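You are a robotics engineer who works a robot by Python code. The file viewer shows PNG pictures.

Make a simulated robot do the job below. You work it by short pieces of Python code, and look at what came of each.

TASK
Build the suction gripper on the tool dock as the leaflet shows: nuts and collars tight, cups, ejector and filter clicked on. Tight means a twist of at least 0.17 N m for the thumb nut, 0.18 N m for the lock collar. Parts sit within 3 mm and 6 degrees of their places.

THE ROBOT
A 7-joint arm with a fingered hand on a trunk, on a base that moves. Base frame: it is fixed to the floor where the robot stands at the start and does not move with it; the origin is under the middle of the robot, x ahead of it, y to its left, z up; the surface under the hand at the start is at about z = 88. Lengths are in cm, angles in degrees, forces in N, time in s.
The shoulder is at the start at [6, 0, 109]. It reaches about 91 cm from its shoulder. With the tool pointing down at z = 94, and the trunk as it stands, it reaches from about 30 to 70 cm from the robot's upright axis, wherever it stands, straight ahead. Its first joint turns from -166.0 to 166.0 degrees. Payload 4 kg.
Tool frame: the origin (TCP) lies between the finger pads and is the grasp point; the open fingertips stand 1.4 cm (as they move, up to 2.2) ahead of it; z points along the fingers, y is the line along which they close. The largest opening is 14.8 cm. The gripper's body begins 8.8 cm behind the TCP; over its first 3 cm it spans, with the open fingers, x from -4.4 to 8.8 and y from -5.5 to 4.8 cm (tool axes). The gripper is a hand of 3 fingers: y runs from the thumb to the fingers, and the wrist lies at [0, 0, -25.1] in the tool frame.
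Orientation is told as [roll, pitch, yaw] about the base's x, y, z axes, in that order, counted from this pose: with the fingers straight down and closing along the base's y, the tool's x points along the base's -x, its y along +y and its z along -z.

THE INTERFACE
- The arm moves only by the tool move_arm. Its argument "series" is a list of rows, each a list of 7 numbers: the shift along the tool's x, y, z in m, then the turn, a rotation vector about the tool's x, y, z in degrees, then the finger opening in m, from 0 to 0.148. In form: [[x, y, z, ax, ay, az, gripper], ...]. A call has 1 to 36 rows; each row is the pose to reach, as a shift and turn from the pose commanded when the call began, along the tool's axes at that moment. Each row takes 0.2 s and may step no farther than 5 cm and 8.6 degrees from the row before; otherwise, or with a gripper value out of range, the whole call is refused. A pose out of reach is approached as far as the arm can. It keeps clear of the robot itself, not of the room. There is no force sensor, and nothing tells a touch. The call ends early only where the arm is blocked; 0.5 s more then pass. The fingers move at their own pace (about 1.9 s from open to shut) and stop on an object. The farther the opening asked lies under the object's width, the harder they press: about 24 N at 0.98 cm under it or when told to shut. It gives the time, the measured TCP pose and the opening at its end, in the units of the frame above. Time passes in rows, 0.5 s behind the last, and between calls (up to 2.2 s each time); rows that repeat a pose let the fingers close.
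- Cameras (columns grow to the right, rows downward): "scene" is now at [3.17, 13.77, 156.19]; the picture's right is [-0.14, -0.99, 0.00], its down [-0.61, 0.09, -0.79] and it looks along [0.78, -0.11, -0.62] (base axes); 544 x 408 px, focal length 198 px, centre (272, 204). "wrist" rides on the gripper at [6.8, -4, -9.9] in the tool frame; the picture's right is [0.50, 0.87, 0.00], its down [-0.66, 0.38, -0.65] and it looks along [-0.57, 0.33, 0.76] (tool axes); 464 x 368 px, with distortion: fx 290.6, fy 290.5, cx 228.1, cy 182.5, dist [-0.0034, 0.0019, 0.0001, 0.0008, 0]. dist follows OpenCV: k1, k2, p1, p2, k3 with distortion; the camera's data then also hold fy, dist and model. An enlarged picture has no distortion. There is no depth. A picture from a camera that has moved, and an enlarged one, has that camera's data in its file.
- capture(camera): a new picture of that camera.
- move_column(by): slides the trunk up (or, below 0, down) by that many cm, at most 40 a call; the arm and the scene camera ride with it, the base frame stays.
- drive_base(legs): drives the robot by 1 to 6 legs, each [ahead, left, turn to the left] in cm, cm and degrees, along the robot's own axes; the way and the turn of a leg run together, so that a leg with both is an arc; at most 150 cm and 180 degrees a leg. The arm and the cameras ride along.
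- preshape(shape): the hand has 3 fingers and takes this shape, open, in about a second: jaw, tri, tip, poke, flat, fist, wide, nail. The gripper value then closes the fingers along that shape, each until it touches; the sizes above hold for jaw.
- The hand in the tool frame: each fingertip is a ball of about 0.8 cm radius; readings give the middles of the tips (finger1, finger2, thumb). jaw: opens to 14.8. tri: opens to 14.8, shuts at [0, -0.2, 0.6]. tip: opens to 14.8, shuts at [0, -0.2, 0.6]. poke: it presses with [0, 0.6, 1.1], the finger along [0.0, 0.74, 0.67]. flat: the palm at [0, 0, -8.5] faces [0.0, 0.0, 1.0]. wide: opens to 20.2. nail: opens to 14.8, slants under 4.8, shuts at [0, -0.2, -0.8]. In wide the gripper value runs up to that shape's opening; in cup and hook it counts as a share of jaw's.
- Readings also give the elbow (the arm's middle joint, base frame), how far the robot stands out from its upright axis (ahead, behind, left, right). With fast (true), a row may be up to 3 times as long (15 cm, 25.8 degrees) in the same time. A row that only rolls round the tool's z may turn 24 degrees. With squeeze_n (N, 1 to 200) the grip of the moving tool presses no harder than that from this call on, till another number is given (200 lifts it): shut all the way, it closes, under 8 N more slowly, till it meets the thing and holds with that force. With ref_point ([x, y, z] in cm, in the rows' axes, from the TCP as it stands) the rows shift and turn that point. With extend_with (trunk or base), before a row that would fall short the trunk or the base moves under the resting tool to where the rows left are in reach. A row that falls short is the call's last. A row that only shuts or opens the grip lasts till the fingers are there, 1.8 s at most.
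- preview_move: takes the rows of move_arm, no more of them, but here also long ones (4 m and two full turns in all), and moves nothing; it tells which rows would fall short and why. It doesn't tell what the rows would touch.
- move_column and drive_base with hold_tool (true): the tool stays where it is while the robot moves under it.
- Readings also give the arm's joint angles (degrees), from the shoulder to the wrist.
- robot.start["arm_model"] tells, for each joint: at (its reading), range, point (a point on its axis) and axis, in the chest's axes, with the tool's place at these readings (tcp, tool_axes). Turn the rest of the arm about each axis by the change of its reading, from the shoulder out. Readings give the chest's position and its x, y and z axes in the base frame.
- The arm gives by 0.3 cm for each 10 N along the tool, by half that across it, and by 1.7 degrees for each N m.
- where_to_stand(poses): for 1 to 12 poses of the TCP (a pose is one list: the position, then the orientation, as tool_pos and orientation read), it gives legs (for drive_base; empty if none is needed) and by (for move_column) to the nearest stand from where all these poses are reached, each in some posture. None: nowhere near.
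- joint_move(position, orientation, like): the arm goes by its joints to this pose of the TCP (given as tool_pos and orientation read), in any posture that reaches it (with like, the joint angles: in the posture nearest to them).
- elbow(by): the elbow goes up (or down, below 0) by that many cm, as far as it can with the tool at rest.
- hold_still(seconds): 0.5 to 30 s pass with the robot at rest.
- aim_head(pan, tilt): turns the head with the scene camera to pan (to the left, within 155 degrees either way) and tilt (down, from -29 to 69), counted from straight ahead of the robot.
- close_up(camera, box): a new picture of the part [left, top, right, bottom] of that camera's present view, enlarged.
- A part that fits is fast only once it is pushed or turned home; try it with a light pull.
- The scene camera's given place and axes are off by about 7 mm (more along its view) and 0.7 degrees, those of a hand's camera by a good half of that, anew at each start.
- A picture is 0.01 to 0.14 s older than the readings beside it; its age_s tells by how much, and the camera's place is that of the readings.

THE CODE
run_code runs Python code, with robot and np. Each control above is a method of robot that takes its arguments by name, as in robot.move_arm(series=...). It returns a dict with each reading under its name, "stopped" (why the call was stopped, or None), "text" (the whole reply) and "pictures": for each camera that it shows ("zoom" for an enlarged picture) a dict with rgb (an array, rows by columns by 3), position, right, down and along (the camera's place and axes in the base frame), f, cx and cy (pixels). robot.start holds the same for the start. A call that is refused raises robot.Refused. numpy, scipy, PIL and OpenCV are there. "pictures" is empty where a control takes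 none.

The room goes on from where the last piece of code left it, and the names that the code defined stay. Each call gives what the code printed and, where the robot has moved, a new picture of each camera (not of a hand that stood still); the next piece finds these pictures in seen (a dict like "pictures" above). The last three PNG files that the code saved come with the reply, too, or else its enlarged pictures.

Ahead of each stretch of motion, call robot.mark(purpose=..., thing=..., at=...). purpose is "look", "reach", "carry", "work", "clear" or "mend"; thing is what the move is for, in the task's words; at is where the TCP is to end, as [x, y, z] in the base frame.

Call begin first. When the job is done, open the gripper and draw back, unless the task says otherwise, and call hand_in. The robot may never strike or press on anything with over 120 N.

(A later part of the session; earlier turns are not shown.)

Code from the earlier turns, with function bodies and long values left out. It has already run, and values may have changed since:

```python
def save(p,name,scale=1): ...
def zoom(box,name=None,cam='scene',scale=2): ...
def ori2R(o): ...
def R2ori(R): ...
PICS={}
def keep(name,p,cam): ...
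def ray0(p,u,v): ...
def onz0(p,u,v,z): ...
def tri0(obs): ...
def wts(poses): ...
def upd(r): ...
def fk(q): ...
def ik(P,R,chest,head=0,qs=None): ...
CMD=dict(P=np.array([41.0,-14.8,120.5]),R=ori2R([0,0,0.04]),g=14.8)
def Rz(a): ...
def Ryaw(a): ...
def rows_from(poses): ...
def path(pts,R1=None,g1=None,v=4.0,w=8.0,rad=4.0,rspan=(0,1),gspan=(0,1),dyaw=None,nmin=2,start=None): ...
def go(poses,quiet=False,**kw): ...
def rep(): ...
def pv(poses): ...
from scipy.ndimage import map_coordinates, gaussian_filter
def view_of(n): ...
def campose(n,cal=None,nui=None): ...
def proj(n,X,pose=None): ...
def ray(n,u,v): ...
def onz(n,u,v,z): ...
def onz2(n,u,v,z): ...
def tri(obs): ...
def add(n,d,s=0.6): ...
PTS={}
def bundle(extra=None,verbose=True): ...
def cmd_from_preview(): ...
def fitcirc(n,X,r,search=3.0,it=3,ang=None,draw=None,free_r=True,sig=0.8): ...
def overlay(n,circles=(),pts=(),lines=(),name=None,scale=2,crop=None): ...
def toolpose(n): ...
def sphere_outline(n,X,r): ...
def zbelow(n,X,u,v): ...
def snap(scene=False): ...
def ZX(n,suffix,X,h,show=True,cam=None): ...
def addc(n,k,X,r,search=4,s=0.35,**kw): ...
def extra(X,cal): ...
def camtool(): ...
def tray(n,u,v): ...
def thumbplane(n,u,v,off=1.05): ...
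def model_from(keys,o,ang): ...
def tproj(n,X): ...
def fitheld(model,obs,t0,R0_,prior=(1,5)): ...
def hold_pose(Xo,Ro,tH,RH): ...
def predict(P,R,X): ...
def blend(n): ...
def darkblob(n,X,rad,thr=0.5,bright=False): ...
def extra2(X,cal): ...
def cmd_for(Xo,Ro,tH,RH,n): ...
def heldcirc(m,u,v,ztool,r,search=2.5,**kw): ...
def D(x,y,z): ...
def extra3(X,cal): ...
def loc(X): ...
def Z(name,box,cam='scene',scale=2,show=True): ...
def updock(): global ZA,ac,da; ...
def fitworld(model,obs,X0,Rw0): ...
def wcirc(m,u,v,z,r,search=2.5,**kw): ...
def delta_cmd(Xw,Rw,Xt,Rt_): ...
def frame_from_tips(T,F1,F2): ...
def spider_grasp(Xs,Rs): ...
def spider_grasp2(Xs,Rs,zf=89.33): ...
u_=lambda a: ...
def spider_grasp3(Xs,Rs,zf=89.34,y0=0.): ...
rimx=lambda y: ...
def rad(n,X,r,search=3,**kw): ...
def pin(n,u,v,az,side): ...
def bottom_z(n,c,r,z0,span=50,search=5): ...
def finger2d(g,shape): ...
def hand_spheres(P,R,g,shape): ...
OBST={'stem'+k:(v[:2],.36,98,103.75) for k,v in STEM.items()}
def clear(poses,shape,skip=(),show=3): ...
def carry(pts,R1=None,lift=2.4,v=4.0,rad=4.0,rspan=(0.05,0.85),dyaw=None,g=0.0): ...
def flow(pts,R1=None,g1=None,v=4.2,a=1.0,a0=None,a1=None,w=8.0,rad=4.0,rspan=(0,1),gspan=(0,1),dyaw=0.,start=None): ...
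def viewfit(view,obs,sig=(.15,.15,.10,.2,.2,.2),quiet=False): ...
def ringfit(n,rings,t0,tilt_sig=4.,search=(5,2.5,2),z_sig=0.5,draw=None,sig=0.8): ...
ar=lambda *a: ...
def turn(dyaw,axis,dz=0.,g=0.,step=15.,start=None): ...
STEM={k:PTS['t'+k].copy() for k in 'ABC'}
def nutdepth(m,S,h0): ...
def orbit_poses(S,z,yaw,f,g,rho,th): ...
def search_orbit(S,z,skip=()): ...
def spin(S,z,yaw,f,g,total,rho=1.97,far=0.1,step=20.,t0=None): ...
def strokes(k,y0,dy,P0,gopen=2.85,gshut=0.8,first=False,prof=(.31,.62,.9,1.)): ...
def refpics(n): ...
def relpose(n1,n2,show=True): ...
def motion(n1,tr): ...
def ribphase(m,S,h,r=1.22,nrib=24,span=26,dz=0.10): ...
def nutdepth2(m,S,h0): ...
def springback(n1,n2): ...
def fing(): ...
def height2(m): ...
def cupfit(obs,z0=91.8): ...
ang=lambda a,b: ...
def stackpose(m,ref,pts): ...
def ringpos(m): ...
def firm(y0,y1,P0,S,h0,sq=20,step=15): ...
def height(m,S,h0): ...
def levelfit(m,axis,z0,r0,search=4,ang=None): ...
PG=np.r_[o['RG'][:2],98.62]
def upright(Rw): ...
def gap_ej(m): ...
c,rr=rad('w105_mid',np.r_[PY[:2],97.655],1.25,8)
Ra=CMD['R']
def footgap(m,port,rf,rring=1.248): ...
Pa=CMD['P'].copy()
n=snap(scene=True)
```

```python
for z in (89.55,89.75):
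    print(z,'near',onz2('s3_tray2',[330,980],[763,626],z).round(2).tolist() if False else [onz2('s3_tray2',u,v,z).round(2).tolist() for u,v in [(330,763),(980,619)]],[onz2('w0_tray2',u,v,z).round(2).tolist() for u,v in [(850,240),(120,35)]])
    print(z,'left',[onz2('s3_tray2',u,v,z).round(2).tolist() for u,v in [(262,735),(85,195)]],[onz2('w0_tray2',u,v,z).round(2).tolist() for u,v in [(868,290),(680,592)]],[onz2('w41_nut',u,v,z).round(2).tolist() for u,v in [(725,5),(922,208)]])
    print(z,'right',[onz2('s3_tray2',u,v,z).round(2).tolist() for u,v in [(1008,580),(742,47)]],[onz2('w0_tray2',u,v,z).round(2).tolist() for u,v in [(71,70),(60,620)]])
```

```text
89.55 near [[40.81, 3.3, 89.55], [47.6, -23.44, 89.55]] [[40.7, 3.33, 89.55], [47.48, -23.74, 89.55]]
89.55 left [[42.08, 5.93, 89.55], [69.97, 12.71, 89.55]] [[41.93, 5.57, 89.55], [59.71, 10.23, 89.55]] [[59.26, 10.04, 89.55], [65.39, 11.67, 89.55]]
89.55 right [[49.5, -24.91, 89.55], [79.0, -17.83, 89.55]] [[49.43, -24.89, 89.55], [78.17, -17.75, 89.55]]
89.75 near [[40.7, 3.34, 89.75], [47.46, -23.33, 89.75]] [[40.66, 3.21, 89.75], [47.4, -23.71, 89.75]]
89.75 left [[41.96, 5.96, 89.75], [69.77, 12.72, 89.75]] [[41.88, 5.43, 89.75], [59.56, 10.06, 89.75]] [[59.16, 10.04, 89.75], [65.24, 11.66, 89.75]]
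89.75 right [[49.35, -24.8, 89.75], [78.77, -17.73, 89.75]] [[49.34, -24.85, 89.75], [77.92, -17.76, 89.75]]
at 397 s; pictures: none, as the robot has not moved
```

```python
SEG=dict(rimN=([40.3,4.9],[47.9,-25.2]),rimL=([40.3,5.38],[72.6,13.37]),rimR=([47.9,-25.26],[80.4,-17.33]),rimF=([72.6,13.37],[80.4,-17.33]))
OBST['filter']=(c[:2],1.1,97.6,101.7); OBST.pop('portG',None); OBST.pop('portY',None)
def clear(poses,shape,skip=(),show=3):
    best={}
    for i,(P,R,g) in enumerate(poses):
        X,r=hand_spheres(np.array(P),R,g,shape); L=[]
        for k,(cc,rr,z0,z1) in OBST.items():
            if k not in skip: L.append((k,np.linalg.norm(X[:,:2]-cc,axis=1)-rr,z0,z1))
        for k,(a,b) in SEG.items():
            a=np.array(a);b=np.array(b); t=np.clip((X[:,:2]-a)@(b-a)/((b-a)@(b-a)),0,1); L.append((k,np.linalg.norm(X[:,:2]-a-t[:,None]*(b-a),axis=1)-.17,88.2,89.7))
        for k,dr,z0,z1 in L:
            dz=np.maximum(X[:,2]-z1,z0-X[:,2]); d=np.where((dr>0)&(dz>0),np.hypot(dr,dz),np.maximum(dr,dz))-r
            if k not in best or d.min()<best[k][0]: best[k]=(round(float(d.min()),2),i)
    return sorted(best.items(),key=lambda kv:kv[1][0])[:show]
def yawscan(X,z,g,shape,skip=(),ys=range(-120,1,8)):
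    print(' '.join('%d:%.2f'%(y,clear([([X[0],X[1],z],Ryaw(y),g)],shape,skip=skip,show=1)[0][1][0]) for y in ys))
for k in ('or1','or2','or3'): print(k); yawscan(PTS[k],88.43,3.3,'nail',(k,))
N=stackpose('s104_low',dict(scNL=(254,704),scNR=(932,626)),dict(sL=(371,263),sR=(631,239),tB=(772,257),tC=(160,320),RY=(89,344)))
STEM['B']=N['tB'];STEM['C']=N['tC']; mid=(N['tB']+N['tC'])/2; e=(N['tC']-N['tB']); e/=np.linalg.norm(e); STEM['A']=mid+9.9*np.array([e[1],-e[0],0]); print({k:loc(v) for k,v in STEM.items()})
for k in 'ABC':
    OBST['stem'+k]=(STEM[k][:2],.38,98,103.97); print(k); yawscan(STEM[k],98.6,3.2,'nail',('stem'+k,))
```

```text
or1
-120:-0.33 -112:0.04 -104:0.54 -96:1.03 -88:0.87 -80:0.79 -72:0.79 -64:0.87 -56:0.73 -48:0.22 -40:-0.22 -32:-0.45 -24:-0.59 -16:-0.60 -8:-0.52 0:-0.33
or2
-120:-0.61 -112:-0.72 -104:-0.87 -96:-0.92 -88:-0.92 -80:-0.92 -72:-0.92 -64:-0.92 -56:-0.92 -48:-0.88 -40:-0.72 -32:-0.62 -24:-0.42 -16:-0.03 -8:-0.40 0:-0.61
or3
-120:2.13 -112:2.66 -104:2.35 -96:2.12 -88:1.59 -80:1.00 -72:0.46 -64:0.04 -56:-0.17 -48:-0.21 -40:-0.18 -32:0.02 -24:0.43 -16:0.96 -8:1.55 0:2.13
{'sL': [0.01, 2.6], 'sR': [-0.12, -2.61], 'tB': [-3.37, -5.59], 'tC': [-3.27, 5.76], 'RY': [0.18, 8.85]}
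adapter -1.43  spider -0.5  
{'A': array([  6.575,  -0.001, 103.974]), 'B': array([ -3.374,  -5.588, 103.975]), 'C': array([ -3.274,   5.762, 103.974])}
A
-120:0.94 -112:0.65 -104:0.55 -96:0.64 -88:0.91 -80:1.10 -72:0.75 -64:0.58 -56:0.61 -48:0.83 -40:1.20 -32:1.70 -24:2.26 -16:1.90 -8:1.38 0:0.94
B
-120:-0.34 -112:-0.54 -104:-0.62 -96:-0.57 -88:-0.74 -80:-1.35 -72:-1.85 -64:-1.85 -56:-1.28 -48:-0.68 -40:-0.12 -32:0.43 -24:0.92 -16:0.49 -8:0.04 0:-0.34
C
-120:-0.64 -112:-1.28 -104:-1.88 -96:-1.74 -88:-1.09 -80:-0.48 -72:-0.55 -64:-0.61 -56:-0.52 -48:-0.29 -40:0.09 -32:0.54 -24:1.01 -16:0.58 -8:-0.01 0:-0.64
at 397 s; pictures: none, as the robot has not moved
```

```python
Pa=CMD['P'].copy()
robot.mark(purpose='clear',thing='filter',at=(Pa+[0,0,7.3]).tolist())
ps=[(Pa+[0,0,.7],Ra,0.),(Pa+[0,0,.75],Ra,3.4)]
ps+=flow([Pa+[0.5,-1,7.3]],R1=Ryaw(-8),g1=12,start=ps[-1],v=2)
ps=[(np.r_[Pa[:2]+(p[:2]-Pa[:2])*np.clip((p[2]-102.5)/4,0,1),p[2]],R_,g) for p,R_,g in ps]
print(clear(ps[1:],'jaw'))
go(ps,quiet=True,squeeze_n=12)
r=upd(robot.preshape(shape='nail')); CMD['g']=14.8
def pick_hover(k,yaw,g,z=89.9,via=None,off=(0.08,-0.03),shape='nail'):
    X=PTS[k]; Pg=np.array([X[0]+off[0],X[1]+off[1],z]); P0=CMD['P'].copy()
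    pts=(via or [])+[Pg+[0,0,5.5],Pg]
    return flow(pts,R1=Ryaw(yaw),g1=g,rad=[4]*(len(pts)-2)+[3.5],rspan=(.1,.8),gspan=(0,.6),a1=.7)
ps=pick_hover('or3',-20,3.3,z=90.2,via=[[46,20,107.0]])
print(len(ps),clear(ps,'nail',skip=('or3',)))
robot.mark(purpose='reach',thing='washer',at=[float(PTS['or3'][0]),float(PTS['or3'][1]),88.4])
go(ps)
n=snap(scene=True); blend(n); Z(n+'_mid',[130,80,330,238.6],'wrist'); ZX('s'+n[1:],'low',D(-1,0,95),32)
P,R=toolpose(n); c2,r2=rad(n+'_mid',PTS['or3'],1.19,8); print('in tool',(c2-P)@R,'world offset',c2-P)
```

```text
[('filter', (0.51, 0)), ('nutL', (1.32, 2)), ('stemC', (1.61, 2))]
17 [('stemC', (1.47, 3)), ('colB', (1.87, 16)), ('stemA', (1.89, 3))]
t 404.2 pos [54.52, -1.24, 90.17] err [-0.13  0.07 -0.03] ori [0.1, 0.0, -20.1] cmd [  0.   0. -20.] open 3.32 
  tips [[2.11, 1.2, -0.81], [-2.04, 1.35, -0.84], [-0.01, -2.41, -0.87]] q [-2.1, 34.6, -9.9, 114.8, 10.9, 31.6, -85.3] chest [7.0, 3.08, 115.42]
w110 tool [54.544 -1.17  90.374] -cmd [-0.105  0.143  0.174] rot [0.086 0.137 0.021]
w110_mid [54.57 -1.28 89.29] -> [54.63 -1.31 89.29] r 1.195 rms 0.29 used 0.97
in tool [-0.056 -0.04   0.949] world offset [ 0.038 -0.055 -0.949]
at 404 s; pictures: scene, wrist, w110_mid.png, s110_low.png
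```

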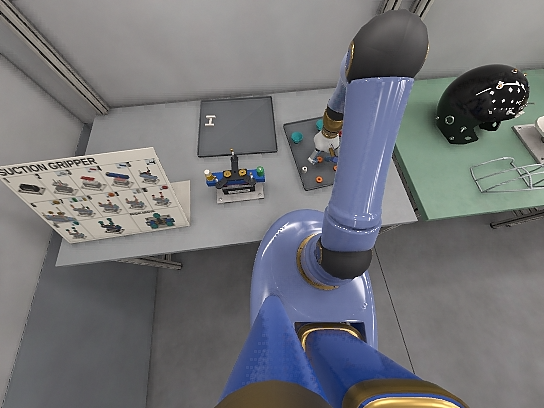

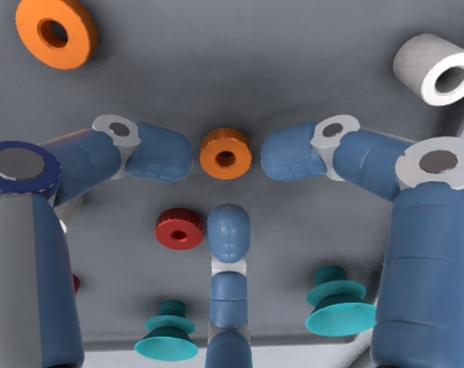

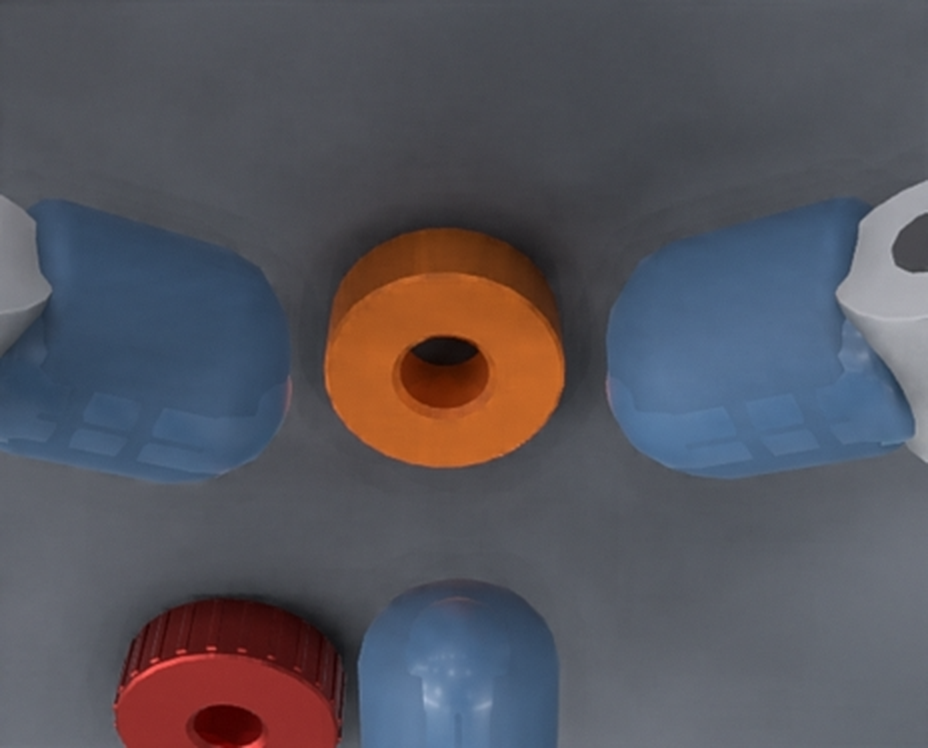

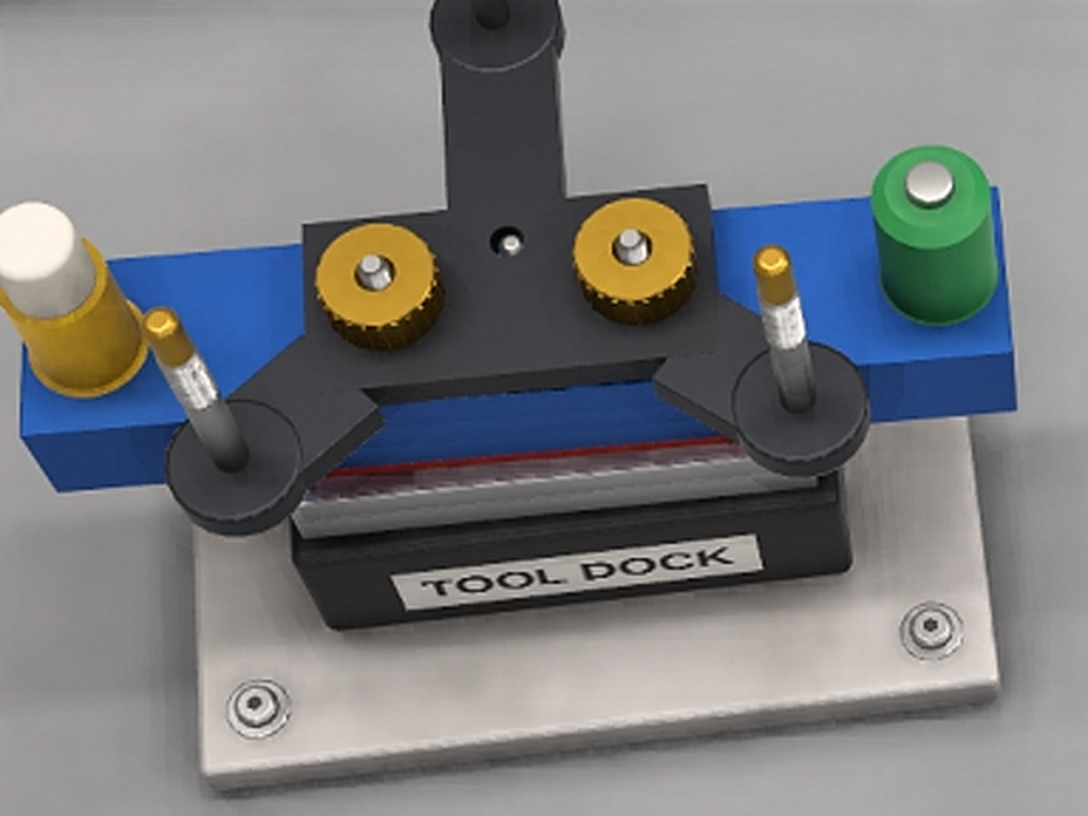

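```python
WA=[(1.193,0.02,ar(-30,30,95,150,210,265)),(0.50,0,None),(1.193,0.8,ar(-28,28))]
rad('w110_mid',c2,.5,4); rad('w110_mid',c2-[0,0,.06],.43,3,ang=np.arange(100,270,5.)-180+10)
tw,Rw_=ringfit('w110_mid',WA,(c2-P)@R)
Pg=CMD['P']+[0.03,-0.04,0]; Pg[2]=88.26
go(flow([Pg],v=1.0,a=.6,a1=.3)+[(Pg,CMD['R'],0.)],squeeze_n=5)
n=snap(); blend(n); Z(n+'_mid',[130,80,330,238.6],'wrist'); ringfit(n+'_mid',WA,[0,0,-.87],search=(8,4,2))
robot.mark(purpose='carry',thing='washer',at=[float(STEM['C'][0]),float(STEM['C'][1]),98.5])
go([(Pg+[0,0,h],CMD['R'],0.) for h in (.4,1.1,1.8,2.2)])
n=snap(); blend(n); Z(n+'_mid',[130,80,330,238.6],'wrist'); tw,Rw_=ringfit(n+'_mid',WA,[0,0,-.95],search=(8,4,2))
```

```text
w110_mid [54.63 -1.31 89.29] -> [54.6  -1.32 89.29] r 0.444 rms 0.31 used 0.99
w110_mid [54.63 -1.31 89.23] -> [54.65 -1.31 89.23] r 0.441 rms 0.17 used 1.00
w110_mid held [ 0.003 -0.082  0.83   0.271  0.97 ] sd [0.015 0.009 0.024 0.407 0.321] inl [0.95, 0.32, 1.0]
t 406.0 pos [54.62, -1.26, 88.35] err [-0.06  0.09  0.09] ori [0.2, -0.1, -20.1] cmd [  0.   0. -20.] open 2.24 
  tips [[1.56, 0.87, -0.83], [-1.61, 0.91, -0.81], [-0.01, -1.86, -0.87]] q [-1.3, 37.3, -8.9, 114.7, 11.4, 28.9, -85.7] chest [6.99, 3.08, 115.43]
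w111 tool [54.535 -1.281 88.416] -cmd [-0.144  0.072  0.156] rot [ 0.071 -0.031 -0.043]
w111_mid held [ 0.14  -0.095 -1.063  0.36   0.929] sd [0.013 0.008 0.019 0.319 0.254] inl [0.91, 0.35, 1.0]
t 407.3 pos [54.55, -1.31, 90.5] err [-0.13  0.04  0.04] ori [0.2, -0.1, -20.1] cmd [  0.   0. -20.] open 2.19 
  tips [[1.49, 0.93, -0.93], [-1.53, 0.81, -0.76], [0.03, -1.93, -0.93]] q [-1.9, 34.3, -9.6, 114.7, 10.4, 31.8, -84.9] chest [7.0, 3.08, 115.42]
w112 tool [54.725 -1.293 90.57 ] -cmd [0.046 0.06  0.11 ] rot [ 0.107  0.022 -0.031]
w112_mid held [ 0.095 -0.184 -1.132  0.275  2.086] sd [0.019 0.01  0.025 0.36  0.303] inl [0.86, 0.43, 1.0]
at 407 s; pictures: scene, wrist, w111_mid.png, w112_mid.png
```

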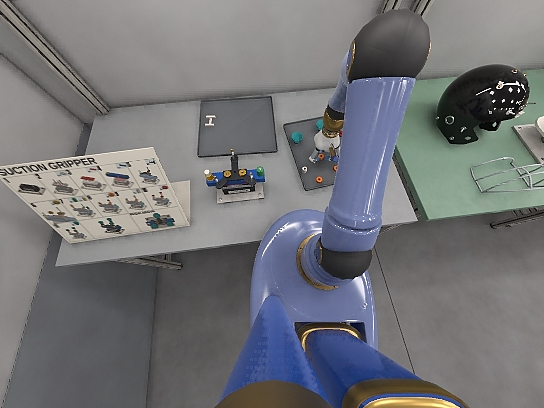

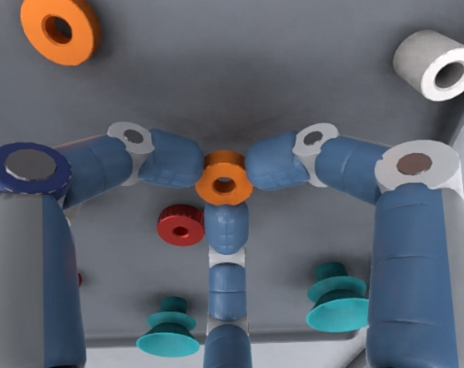

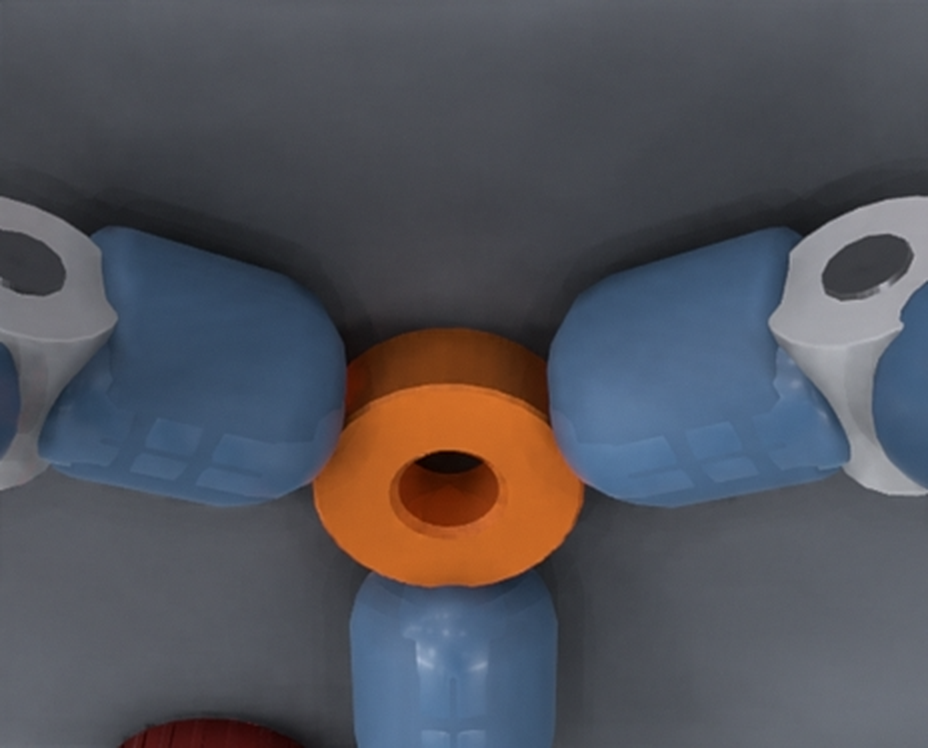

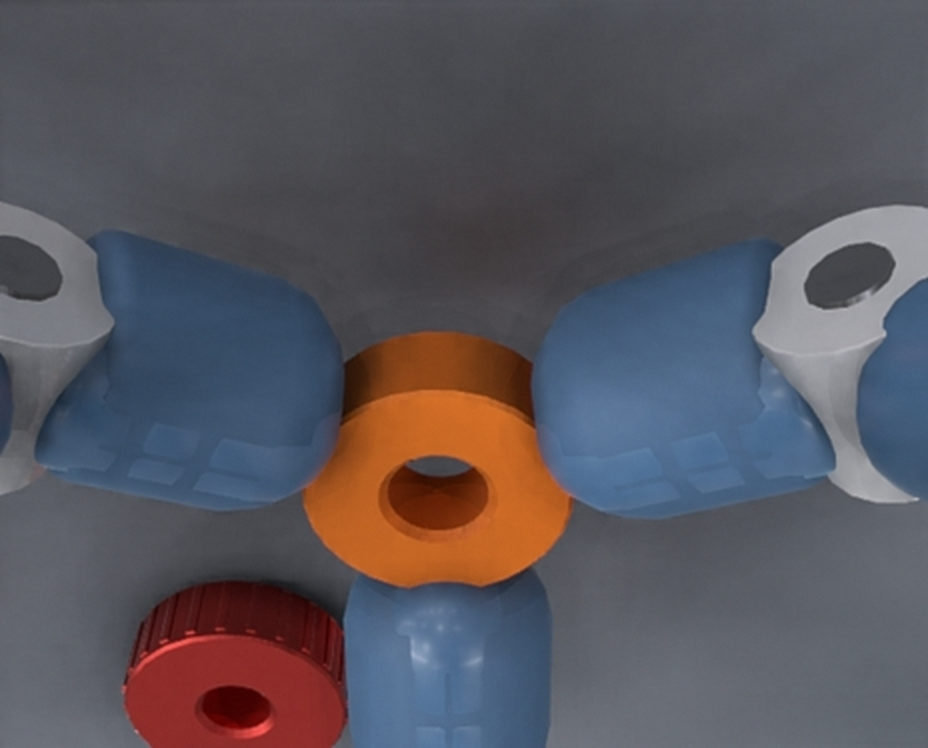

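```python
WA=[(1.2,0.02,ar(-30,30,95,150,210,265)),(0.443,0.07,None),(1.2,0.8,ar(-28,28))]
ringfit('w110_mid',WA,[-.05,-.04,.95]); tw,Rw_=ringfit('w112_mid',WA,tw)
def to_stem(k,yaw,z,zc=108.8,off=(.1,-.05),lift=4.0):
    S=STEM[k]; P0=CMD['P'].copy(); Ph=np.array([S[0]+off[0],S[1]+off[1],z]); d=Ph[:2]-P0[:2]; L=np.linalg.norm(d)
    mid=np.r_[P0[:2]+d/L*min(0.45*L,max(5,L-17)),zc-0.6]
    return flow([P0+[0,0,lift],mid,np.r_[Ph[:2],zc],Ph],R1=Ryaw(yaw),rad=[3,7,1.8],a0=.7,a1=.7,rspan=(.1,.85))
OBST.pop('or3'); ps=to_stem('C',-24,106.7)
print(len(ps),clear([(p,R_,2.2) for p,R_,g in ps],'nail'))
go(ps)
n=snap(scene=True); blend(n); Z(n+'_mid',[130,60,330,218.6],'wrist'); ZX('s'+n[1:],'dock',STEM['C'],20)
tw,Rw_=ringfit(n+'_mid',WA,tw,search=(8,4,2))
```

```text
w110_mid held [-0.034 -0.05   0.894  0.681  0.341] sd [0.015 0.008 0.025 0.37  0.325] inl [0.98, 1.0, 0.93]
w112_mid held [ 0.054 -0.145 -1.07   0.473  1.76 ] sd [0.018 0.01  0.024 0.288 0.284] inl [0.89, 0.98, 0.8]
18 [('colB', (2.49, 0)), ('stemC', (2.96, 17)), ('wh3', (3.17, 0))]
t 411.3 pos [37.96, 36.48, 106.64] err [-0.04  0.06 -0.06] ori [0.1, 0.0, -24.2] cmd [  0.   0. -24.] open 2.08 
  tips [[1.44, 0.83, -0.85], [-1.52, 0.86, -0.92], [-0.04, -1.91, -0.83]] q [-48.4, 15.9, 5.7, 108.2, -1.8, 55.9, -10.9] chest [6.99, 3.09, 115.4]
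w113 tool [ 37.907  36.338 106.618] -cmd [-0.093 -0.082 -0.082] rot [ 0.209 -0.112 -0.18 ]
w113_mid held [ 0.057 -0.184 -1.072 -1.183  1.841] sd [0.016 0.009 0.022 0.296 0.261] inl [0.93, 0.97, 1.0]
at 411 s; pictures: scene, wrist, w113_mid.png, s113_dock.png
```

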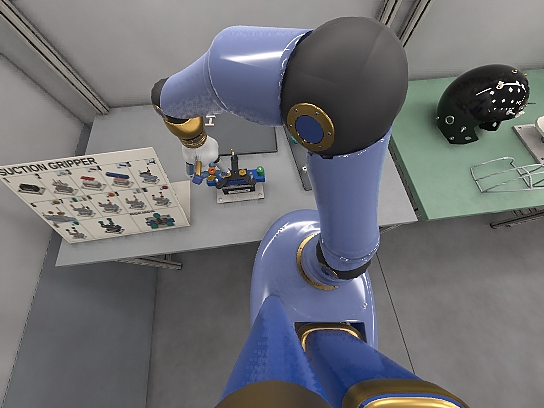

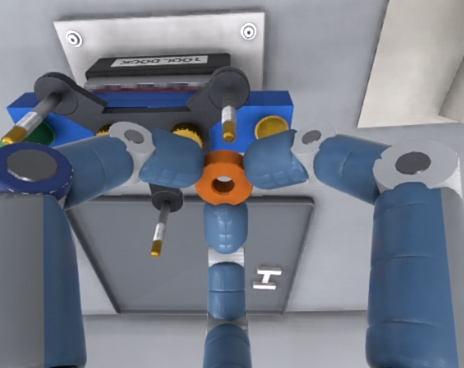

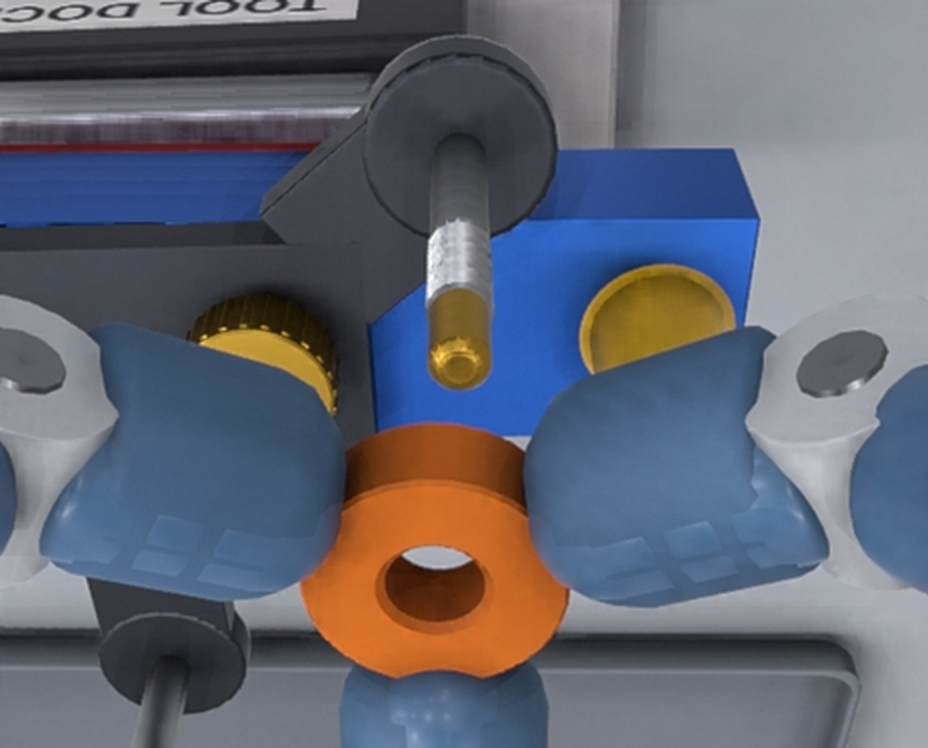

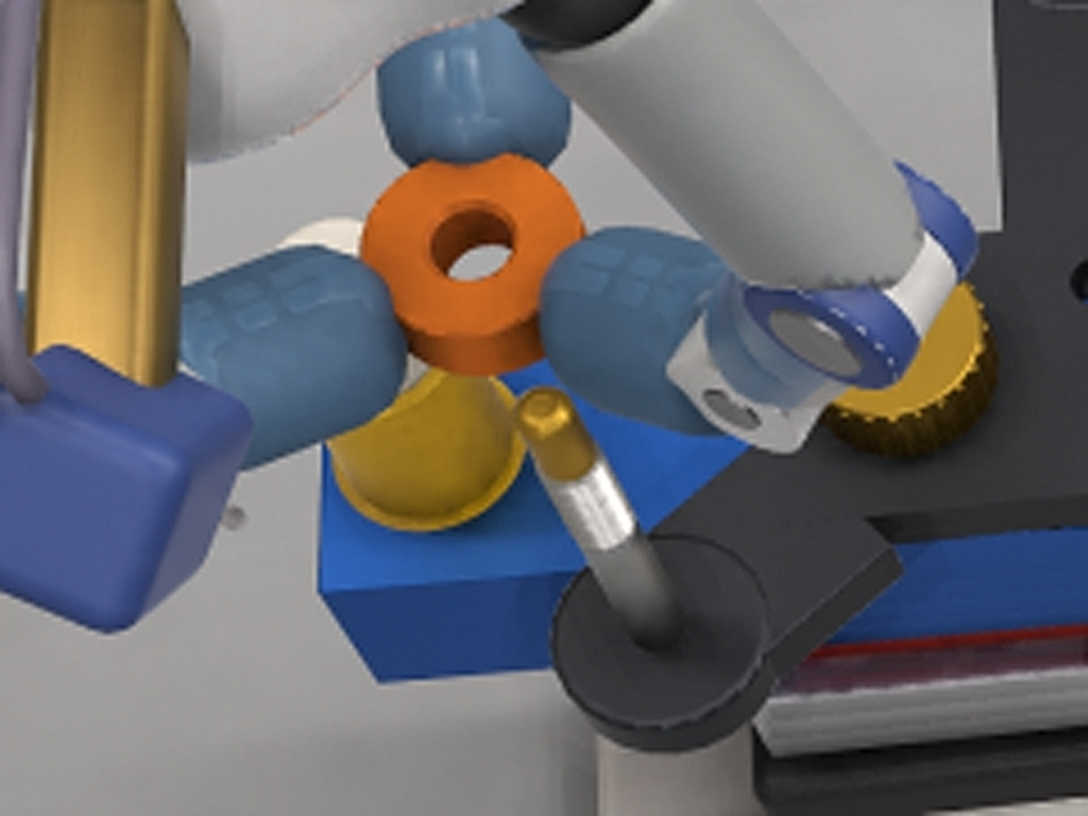

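```python
def stemfit(m,k,uv=None):
    """stem axis from its tip (outline of the rounded end) and its pad, in this view"""
    S=STEM[k]; C=campose(m)[0]; a0=np.degrees(np.arctan2(C[1]-S[1],C[0]-S[0]))
    X=np.r_[S[:2],103.85] if uv is None else onz2(m,*uv,103.97)-[0,0,.12]
    t,rr,rms,sh=fitcirc(m,X,.345,9,ang=a0+np.arange(95,266,5.),free_r=False)
    p,r2,rms2,sh2=fitcirc(m,np.r_[t[:2],98.47],1.39,7,ang=a0+np.r_[np.arange(60,150,4.),np.arange(210,300,4.),np.arange(-60,60,4.)])
    print(m,'tip',t.round(3),round(sh,2),'pad',p.round(3),'r %.2f'%r2,round(sh2,2)); return t,p
t,p=stemfit('w113_mid','C'); print('picked tip',onz2('w113_mid',459,365,103.97))
P,R=toolpose('w113'); top=P+R@tw; foot=P+R@(tw+Rw_@[0,0,.8]); print('foot',foot,'axis',R@Rw_@[0,0,1],'d',t-foot)
ts=onz2('s113_dock',543,407,103.97); ws,_=rad('s113_dock',onz2('s113_dock',473,240,top[2]-.07),.443,4); print('scene: stem-washer',ts-ws,'wrist',t-top)
```

```text
w113_mid tip [ 37.929  36.505 103.85 ] 1.0 pad [37.85  36.501 98.47 ] r 1.38 0.8
picked tip [ 37.879  36.492 103.97 ]
foot [ 37.823  36.295 106.937] axis [-0.02   0.034 -0.999] d [ 0.107  0.21  -3.087]
s113_dock [ 37.9   36.25 107.67] -> [ 37.84  36.26 107.67] r 0.448 rms 0.34 used 0.96
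scene: stem-washer [ 0.082  0.222 -3.696] wrist [ 0.091  0.237 -3.886]
at 411 s; pictures: none, as the robot has not moved
```

```python
tgt=np.array([37.905,36.505,103.2]); Rw=R@Rw_; Pt,Rt=delta_cmd(foot,Rw,tgt,upright(Rw)); print(Pt,R2ori(Rt))
go(flow([Pt+[0,0,2.2],Pt],R1=Rt,v=1.0,a=.5,a1=.1,rad=.6,rspan=(0,.45)))
n=snap(scene=True); blend(n); Z(n+'_mid',[130,60,330,218.6],'wrist'); ZX('s'+n[1:],'dock',STEM['C'],20)
tw2,Rw2=ringfit(n+'_mid',WA,tw,search=(8,4,2))
```

```text
[ 38.087  36.622 102.963] [ -1.3    -1.833 -23.979]
t 413.6 pos [38.1, 36.73, 102.97] err [0.01 0.11 0.01] ori [-1.2, -2.0, -24.2] cmd [ -1.3   -1.83 -23.98] open 1.93 
  tips [[1.45, 0.76, -0.9], [-1.38, 0.83, -0.82], [0.05, -1.8, -0.8]] q [-52.5, 19.9, 2.6, 109.5, -3.8, 51.5, -8.5] chest [7.07, 3.11, 115.28]
w114 tool [ 38.047  36.737 103.084] -cmd [-0.041  0.116  0.121] rot [ 0.083 -0.187 -0.214]
w114_mid held [ 0.064 -0.156 -1.045  0.126  2.691] sd [0.019 0.011 0.026 0.313 0.281] inl [0.77, 0.9, 0.8]
at 414 s; pictures: scene, wrist, w114_mid.png, s114_dock.png
```

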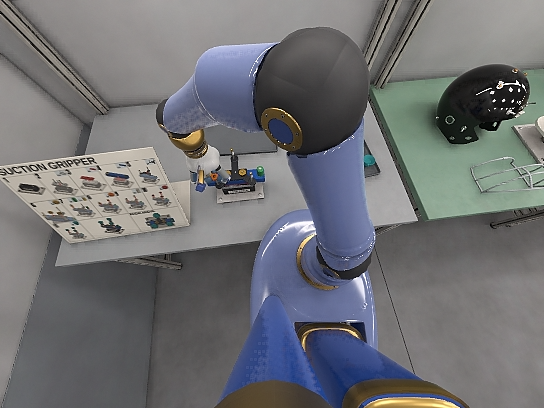

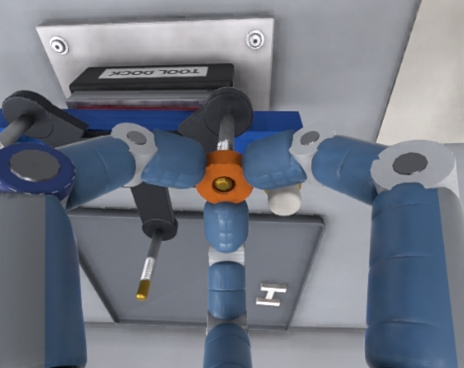

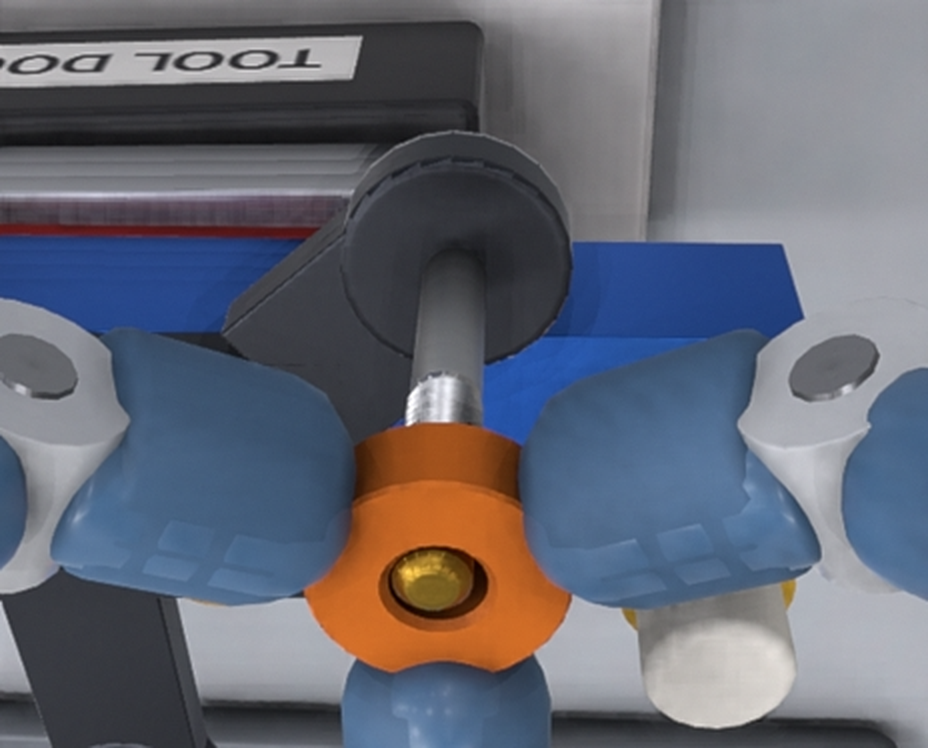

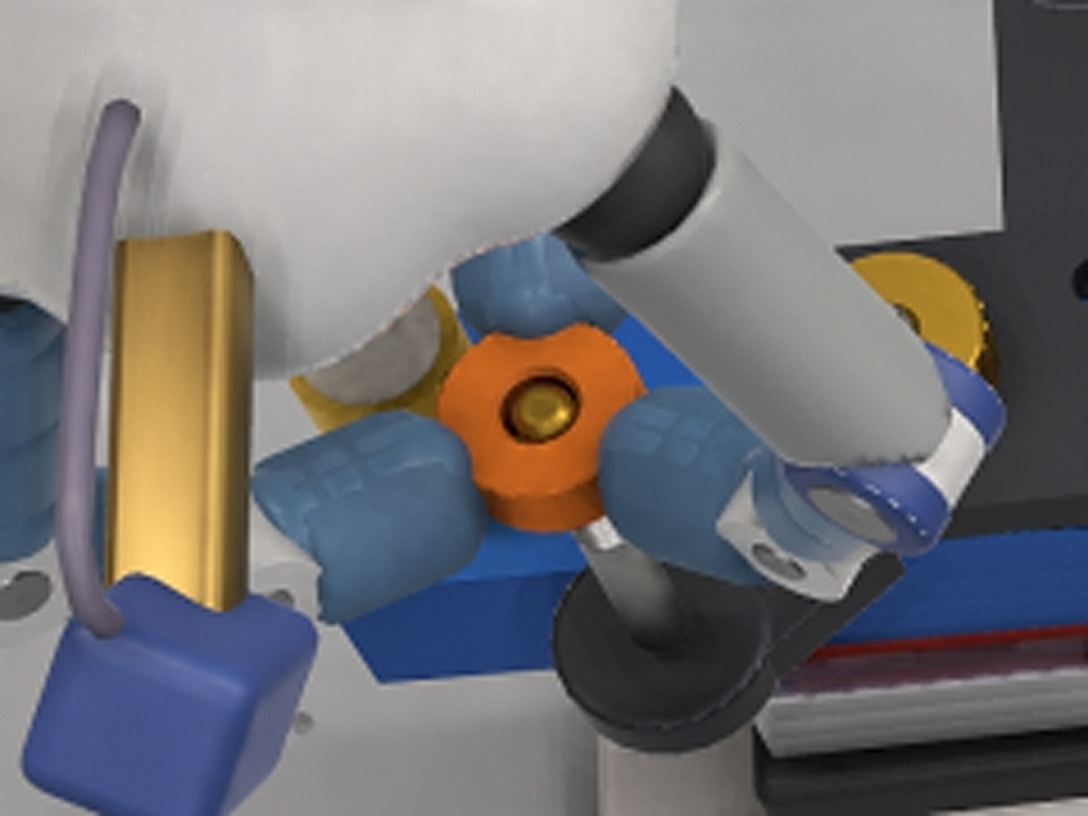

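```python
Pa=CMD['P'].copy(); Pb=np.array([Pa[0]-.02,Pa[1]-.06,98.5]); ps=flow([Pb+[0,0,3.5],Pb],v=1.2,a=.4,a1=.3,rad=.3); ps+=[(Pb,CMD['R'],3.3)]
print(clear(ps,'nail',skip=('stemC',)))
go(ps,squeeze_n=8)
n=snap(scene=True); blend(n); Z(n+'_mid',[130,80,330,238.6],'wrist'); ZX('s'+n[1:],'dock',STEM['C']-[0,0,3],20)
P,R=toolpose(n); t_,R_=ringfit(n+'_mid',[(1.2,0.02,ar(-40,40,75,150,210,285)),(1.2,0.8,ar(-28,28))],(np.r_[STEM['C'][:2],99.27]-P)@R,search=(10,4,2)); print('washer top',P+R@t_)
```

```text
[('filter', (0.84, 7)), ('nutL', (1.13, 8)), ('studL', (1.9, 7))]
t 416.5 pos [38.0, 36.61, 98.63] err [-0.07  0.05  0.13] ori [-1.2, -2.0, -24.2] cmd [ -1.3   -1.83 -23.98] open 3.23 
  tips [[2.05, 1.18, -0.8], [-2.08, 1.17, -0.74], [-0.02, -2.46, -0.81]] q [-52.5, 24.3, 2.6, 112.1, -4.5, 44.6, -7.7] chest [7.07, 3.11, 115.28]
w115 tool [38.044 36.728 98.553] -cmd [-0.024  0.166  0.053] rot [ 0.194 -0.172 -0.204]
w115_mid held [ 0.111 -0.155 -0.822 -0.395  2.712] sd [0.014 0.008 0.02  0.315 0.302] inl [0.95, 0.87]
washer top [37.861 36.546 99.366]
at 416 s; pictures: scene, wrist, w115_mid.png, s115_dock.png
```

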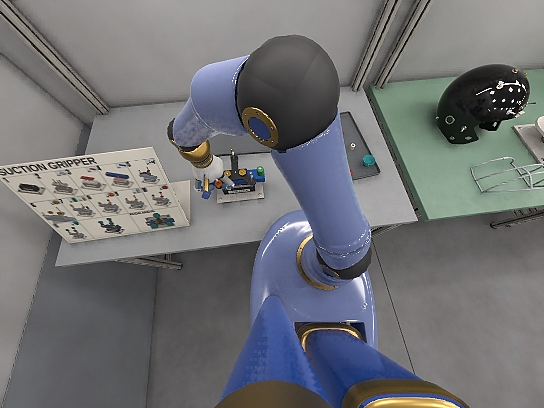

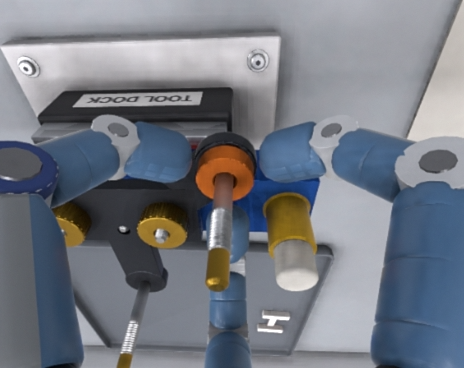

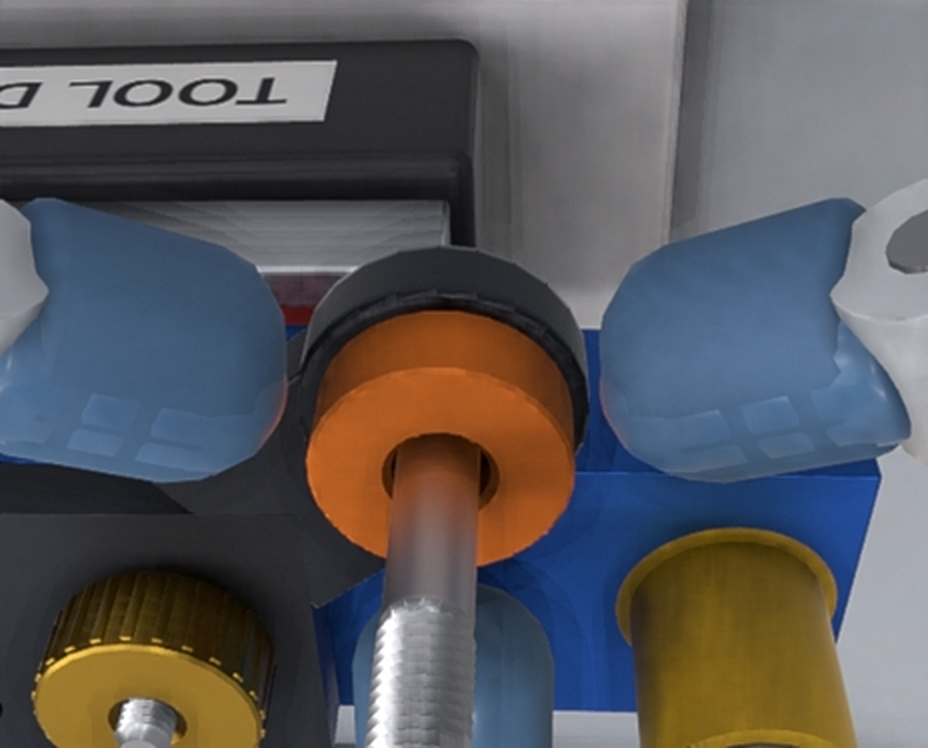

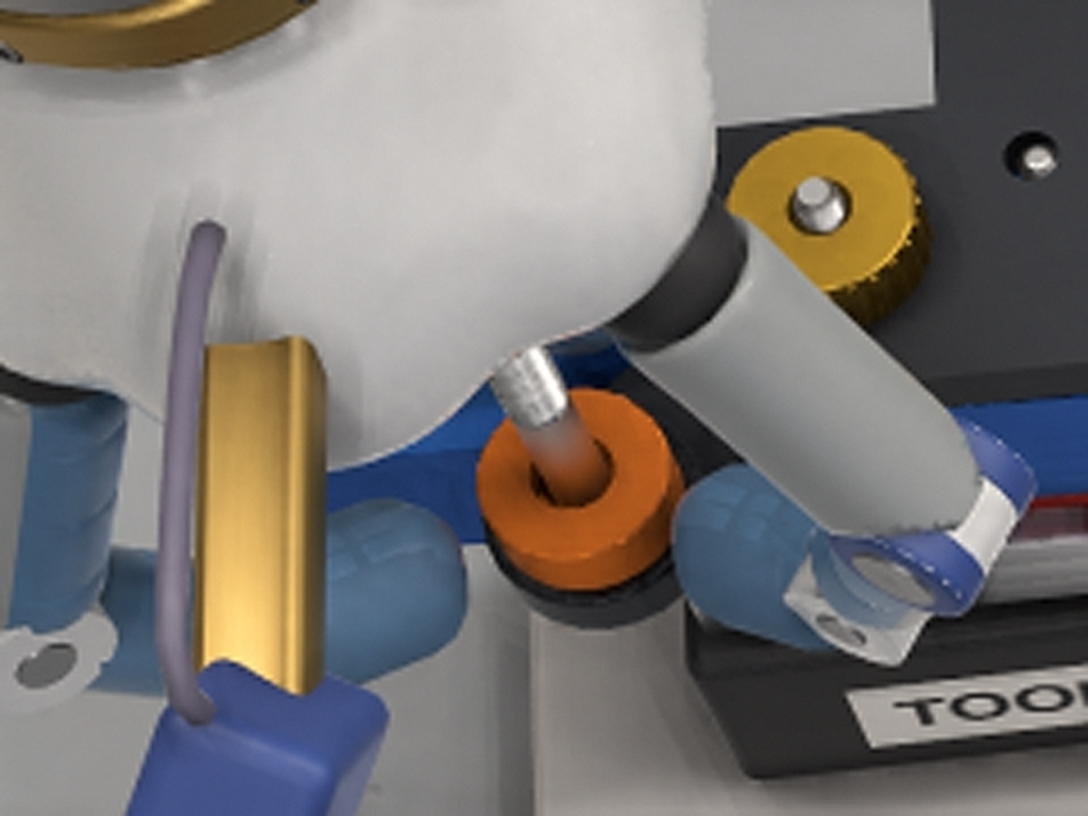

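```python
def from_stem(k,yaw,g,z=90.2,zc=106.6,off=(0.1,-0.05),gspan=(.2,.6)):
    X=PTS[k]; Pg=np.array([X[0]+off[0],X[1]+off[1],z]); P0=CMD['P'].copy(); d=Pg[:2]-P0[:2]; L=np.linalg.norm(d)
    far=max(8.,(P0[1]-18)/abs(d[1])*L)
    return flow([np.r_[P0[:2],zc+.6],np.r_[P0[:2]+d/L*far,zc],Pg+[0,0,6],Pg],R1=Ryaw(yaw),g1=g,rad=[2,5,3.5],rspan=(.15,.8),gspan=gspan,a1=.7)
OBST['washC']=(STEM['C'][:2],1.2,98.4,99.3)
ps=from_stem('or2',-16,3.0); print(len(ps),clear(ps,'nail',skip=('or2',)))
robot.mark(purpose='reach',thing='second washer',at=[float(PTS['or2'][0]),float(PTS['or2'][1]),88.4])
go(ps)
n=snap(scene=True); blend(n); Z(n+'_mid',[130,80,330,238.6],'wrist'); ZX('s'+n[1:],'hand',PTS['or2'],22)
P,R=toolpose(n); c2,r2=rad(n+'_mid',PTS['or2'],1.19,8); print('in tool',(c2-P)@R,'world offset',c2-P)
```

```text
20 [('washC', (0.35, 0)), ('filter', (1.03, 1)), ('stemC', (1.05, 0))]
t 420.7 pos [44.99, -0.46, 90.19] err [-0.18 -0.03 -0.01] ori [0.1, 0.0, -16.0] cmd [  0.   0. -16.] open 3.11 
  tips [[2.08, 1.2, -0.79], [-2.03, 1.17, -0.84], [0.04, -2.32, -0.8]] q [-5.1, 25.5, -12.6, 134.7, 15.2, 21.1, -94.5] chest [7.08, 3.1, 115.27]
w116 tool [45.064 -0.288 90.312] -cmd [-0.104  0.146  0.112] rot [0.211 0.035 0.102]
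w116_mid [45.07 -0.38 89.29] -> [45.13 -0.37 89.29] r 1.201 rms 0.32 used 0.86
in tool [-0.026  0.044  0.94 ] world offset [ 0.037  0.037 -0.94 ]
at 421 s; pictures: scene, wrist, w116_mid.png, s116_hand.png
```

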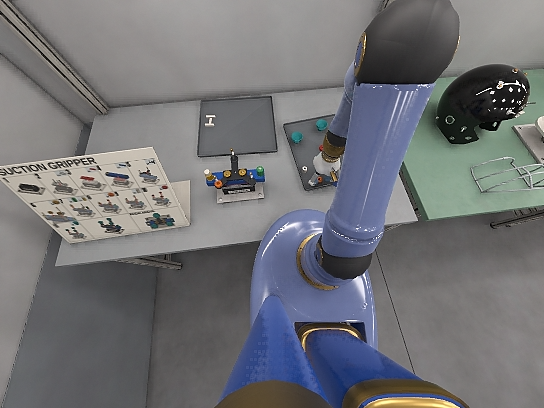

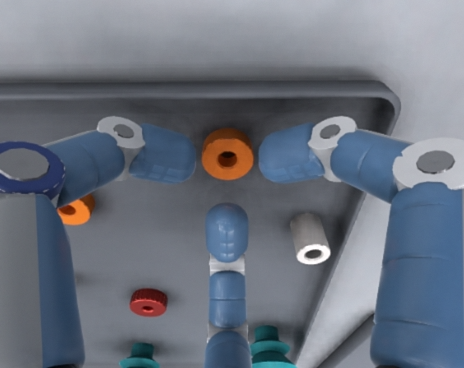

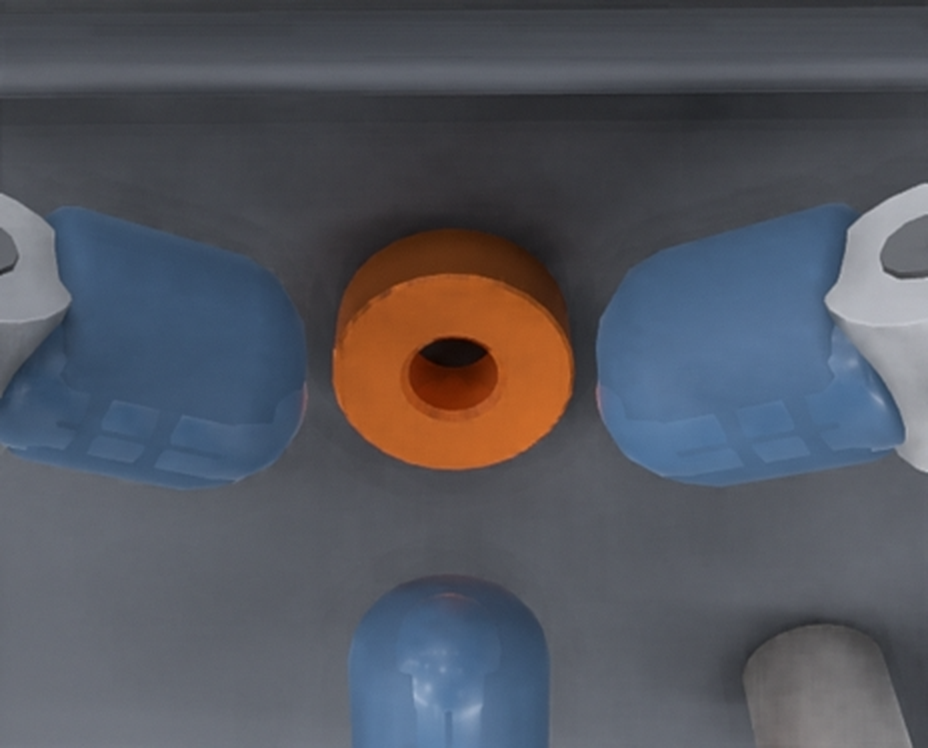

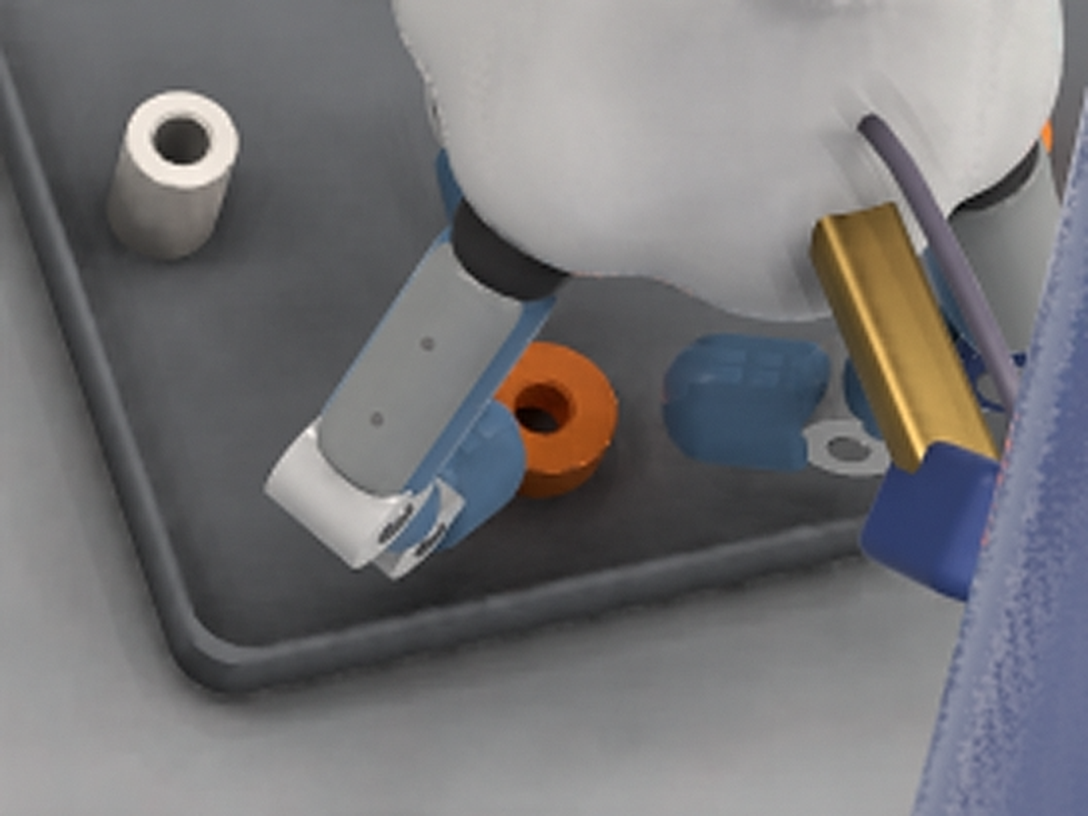

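```python
Pg=CMD['P']+[0.10,0.04,0]; Pg[2]=88.26
go(flow([Pg],v=1.0,a=.6,a1=.3)+[(Pg,CMD['R'],0.)],squeeze_n=5)
n=snap(); blend(n); Z(n+'_mid',[130,80,330,238.6],'wrist'); tw,Rw_=ringfit(n+'_mid',WA,[0.05,0,-.95],search=(8,4,2))
```

```text
t 422.5 pos [45.06, -0.37, 88.43] err [-0.21  0.02  0.17] ori [0.2, 0.0, -15.9] cmd [  0.   0. -16.] open 2.06 
  tips [[1.59, 0.98, -0.74], [-1.58, 0.85, -0.84], [-0.01, -1.82, -0.82]] q [-3.3, 28.6, -10.4, 134.5, 16.5, 18.0, -95.7] chest [7.06, 3.1, 115.28]
w117 tool [45.022 -0.368 88.46 ] -cmd [-0.246  0.026  0.2  ] rot [ 0.132 -0.114  0.055]
w117_mid held [ 0.076  0.038 -0.982  0.371  0.777] sd [0.016 0.009 0.021 0.328 0.275] inl [0.82, 0.92, 1.0]
at 422 s; pictures: scene, wrist, w117_mid.png
```

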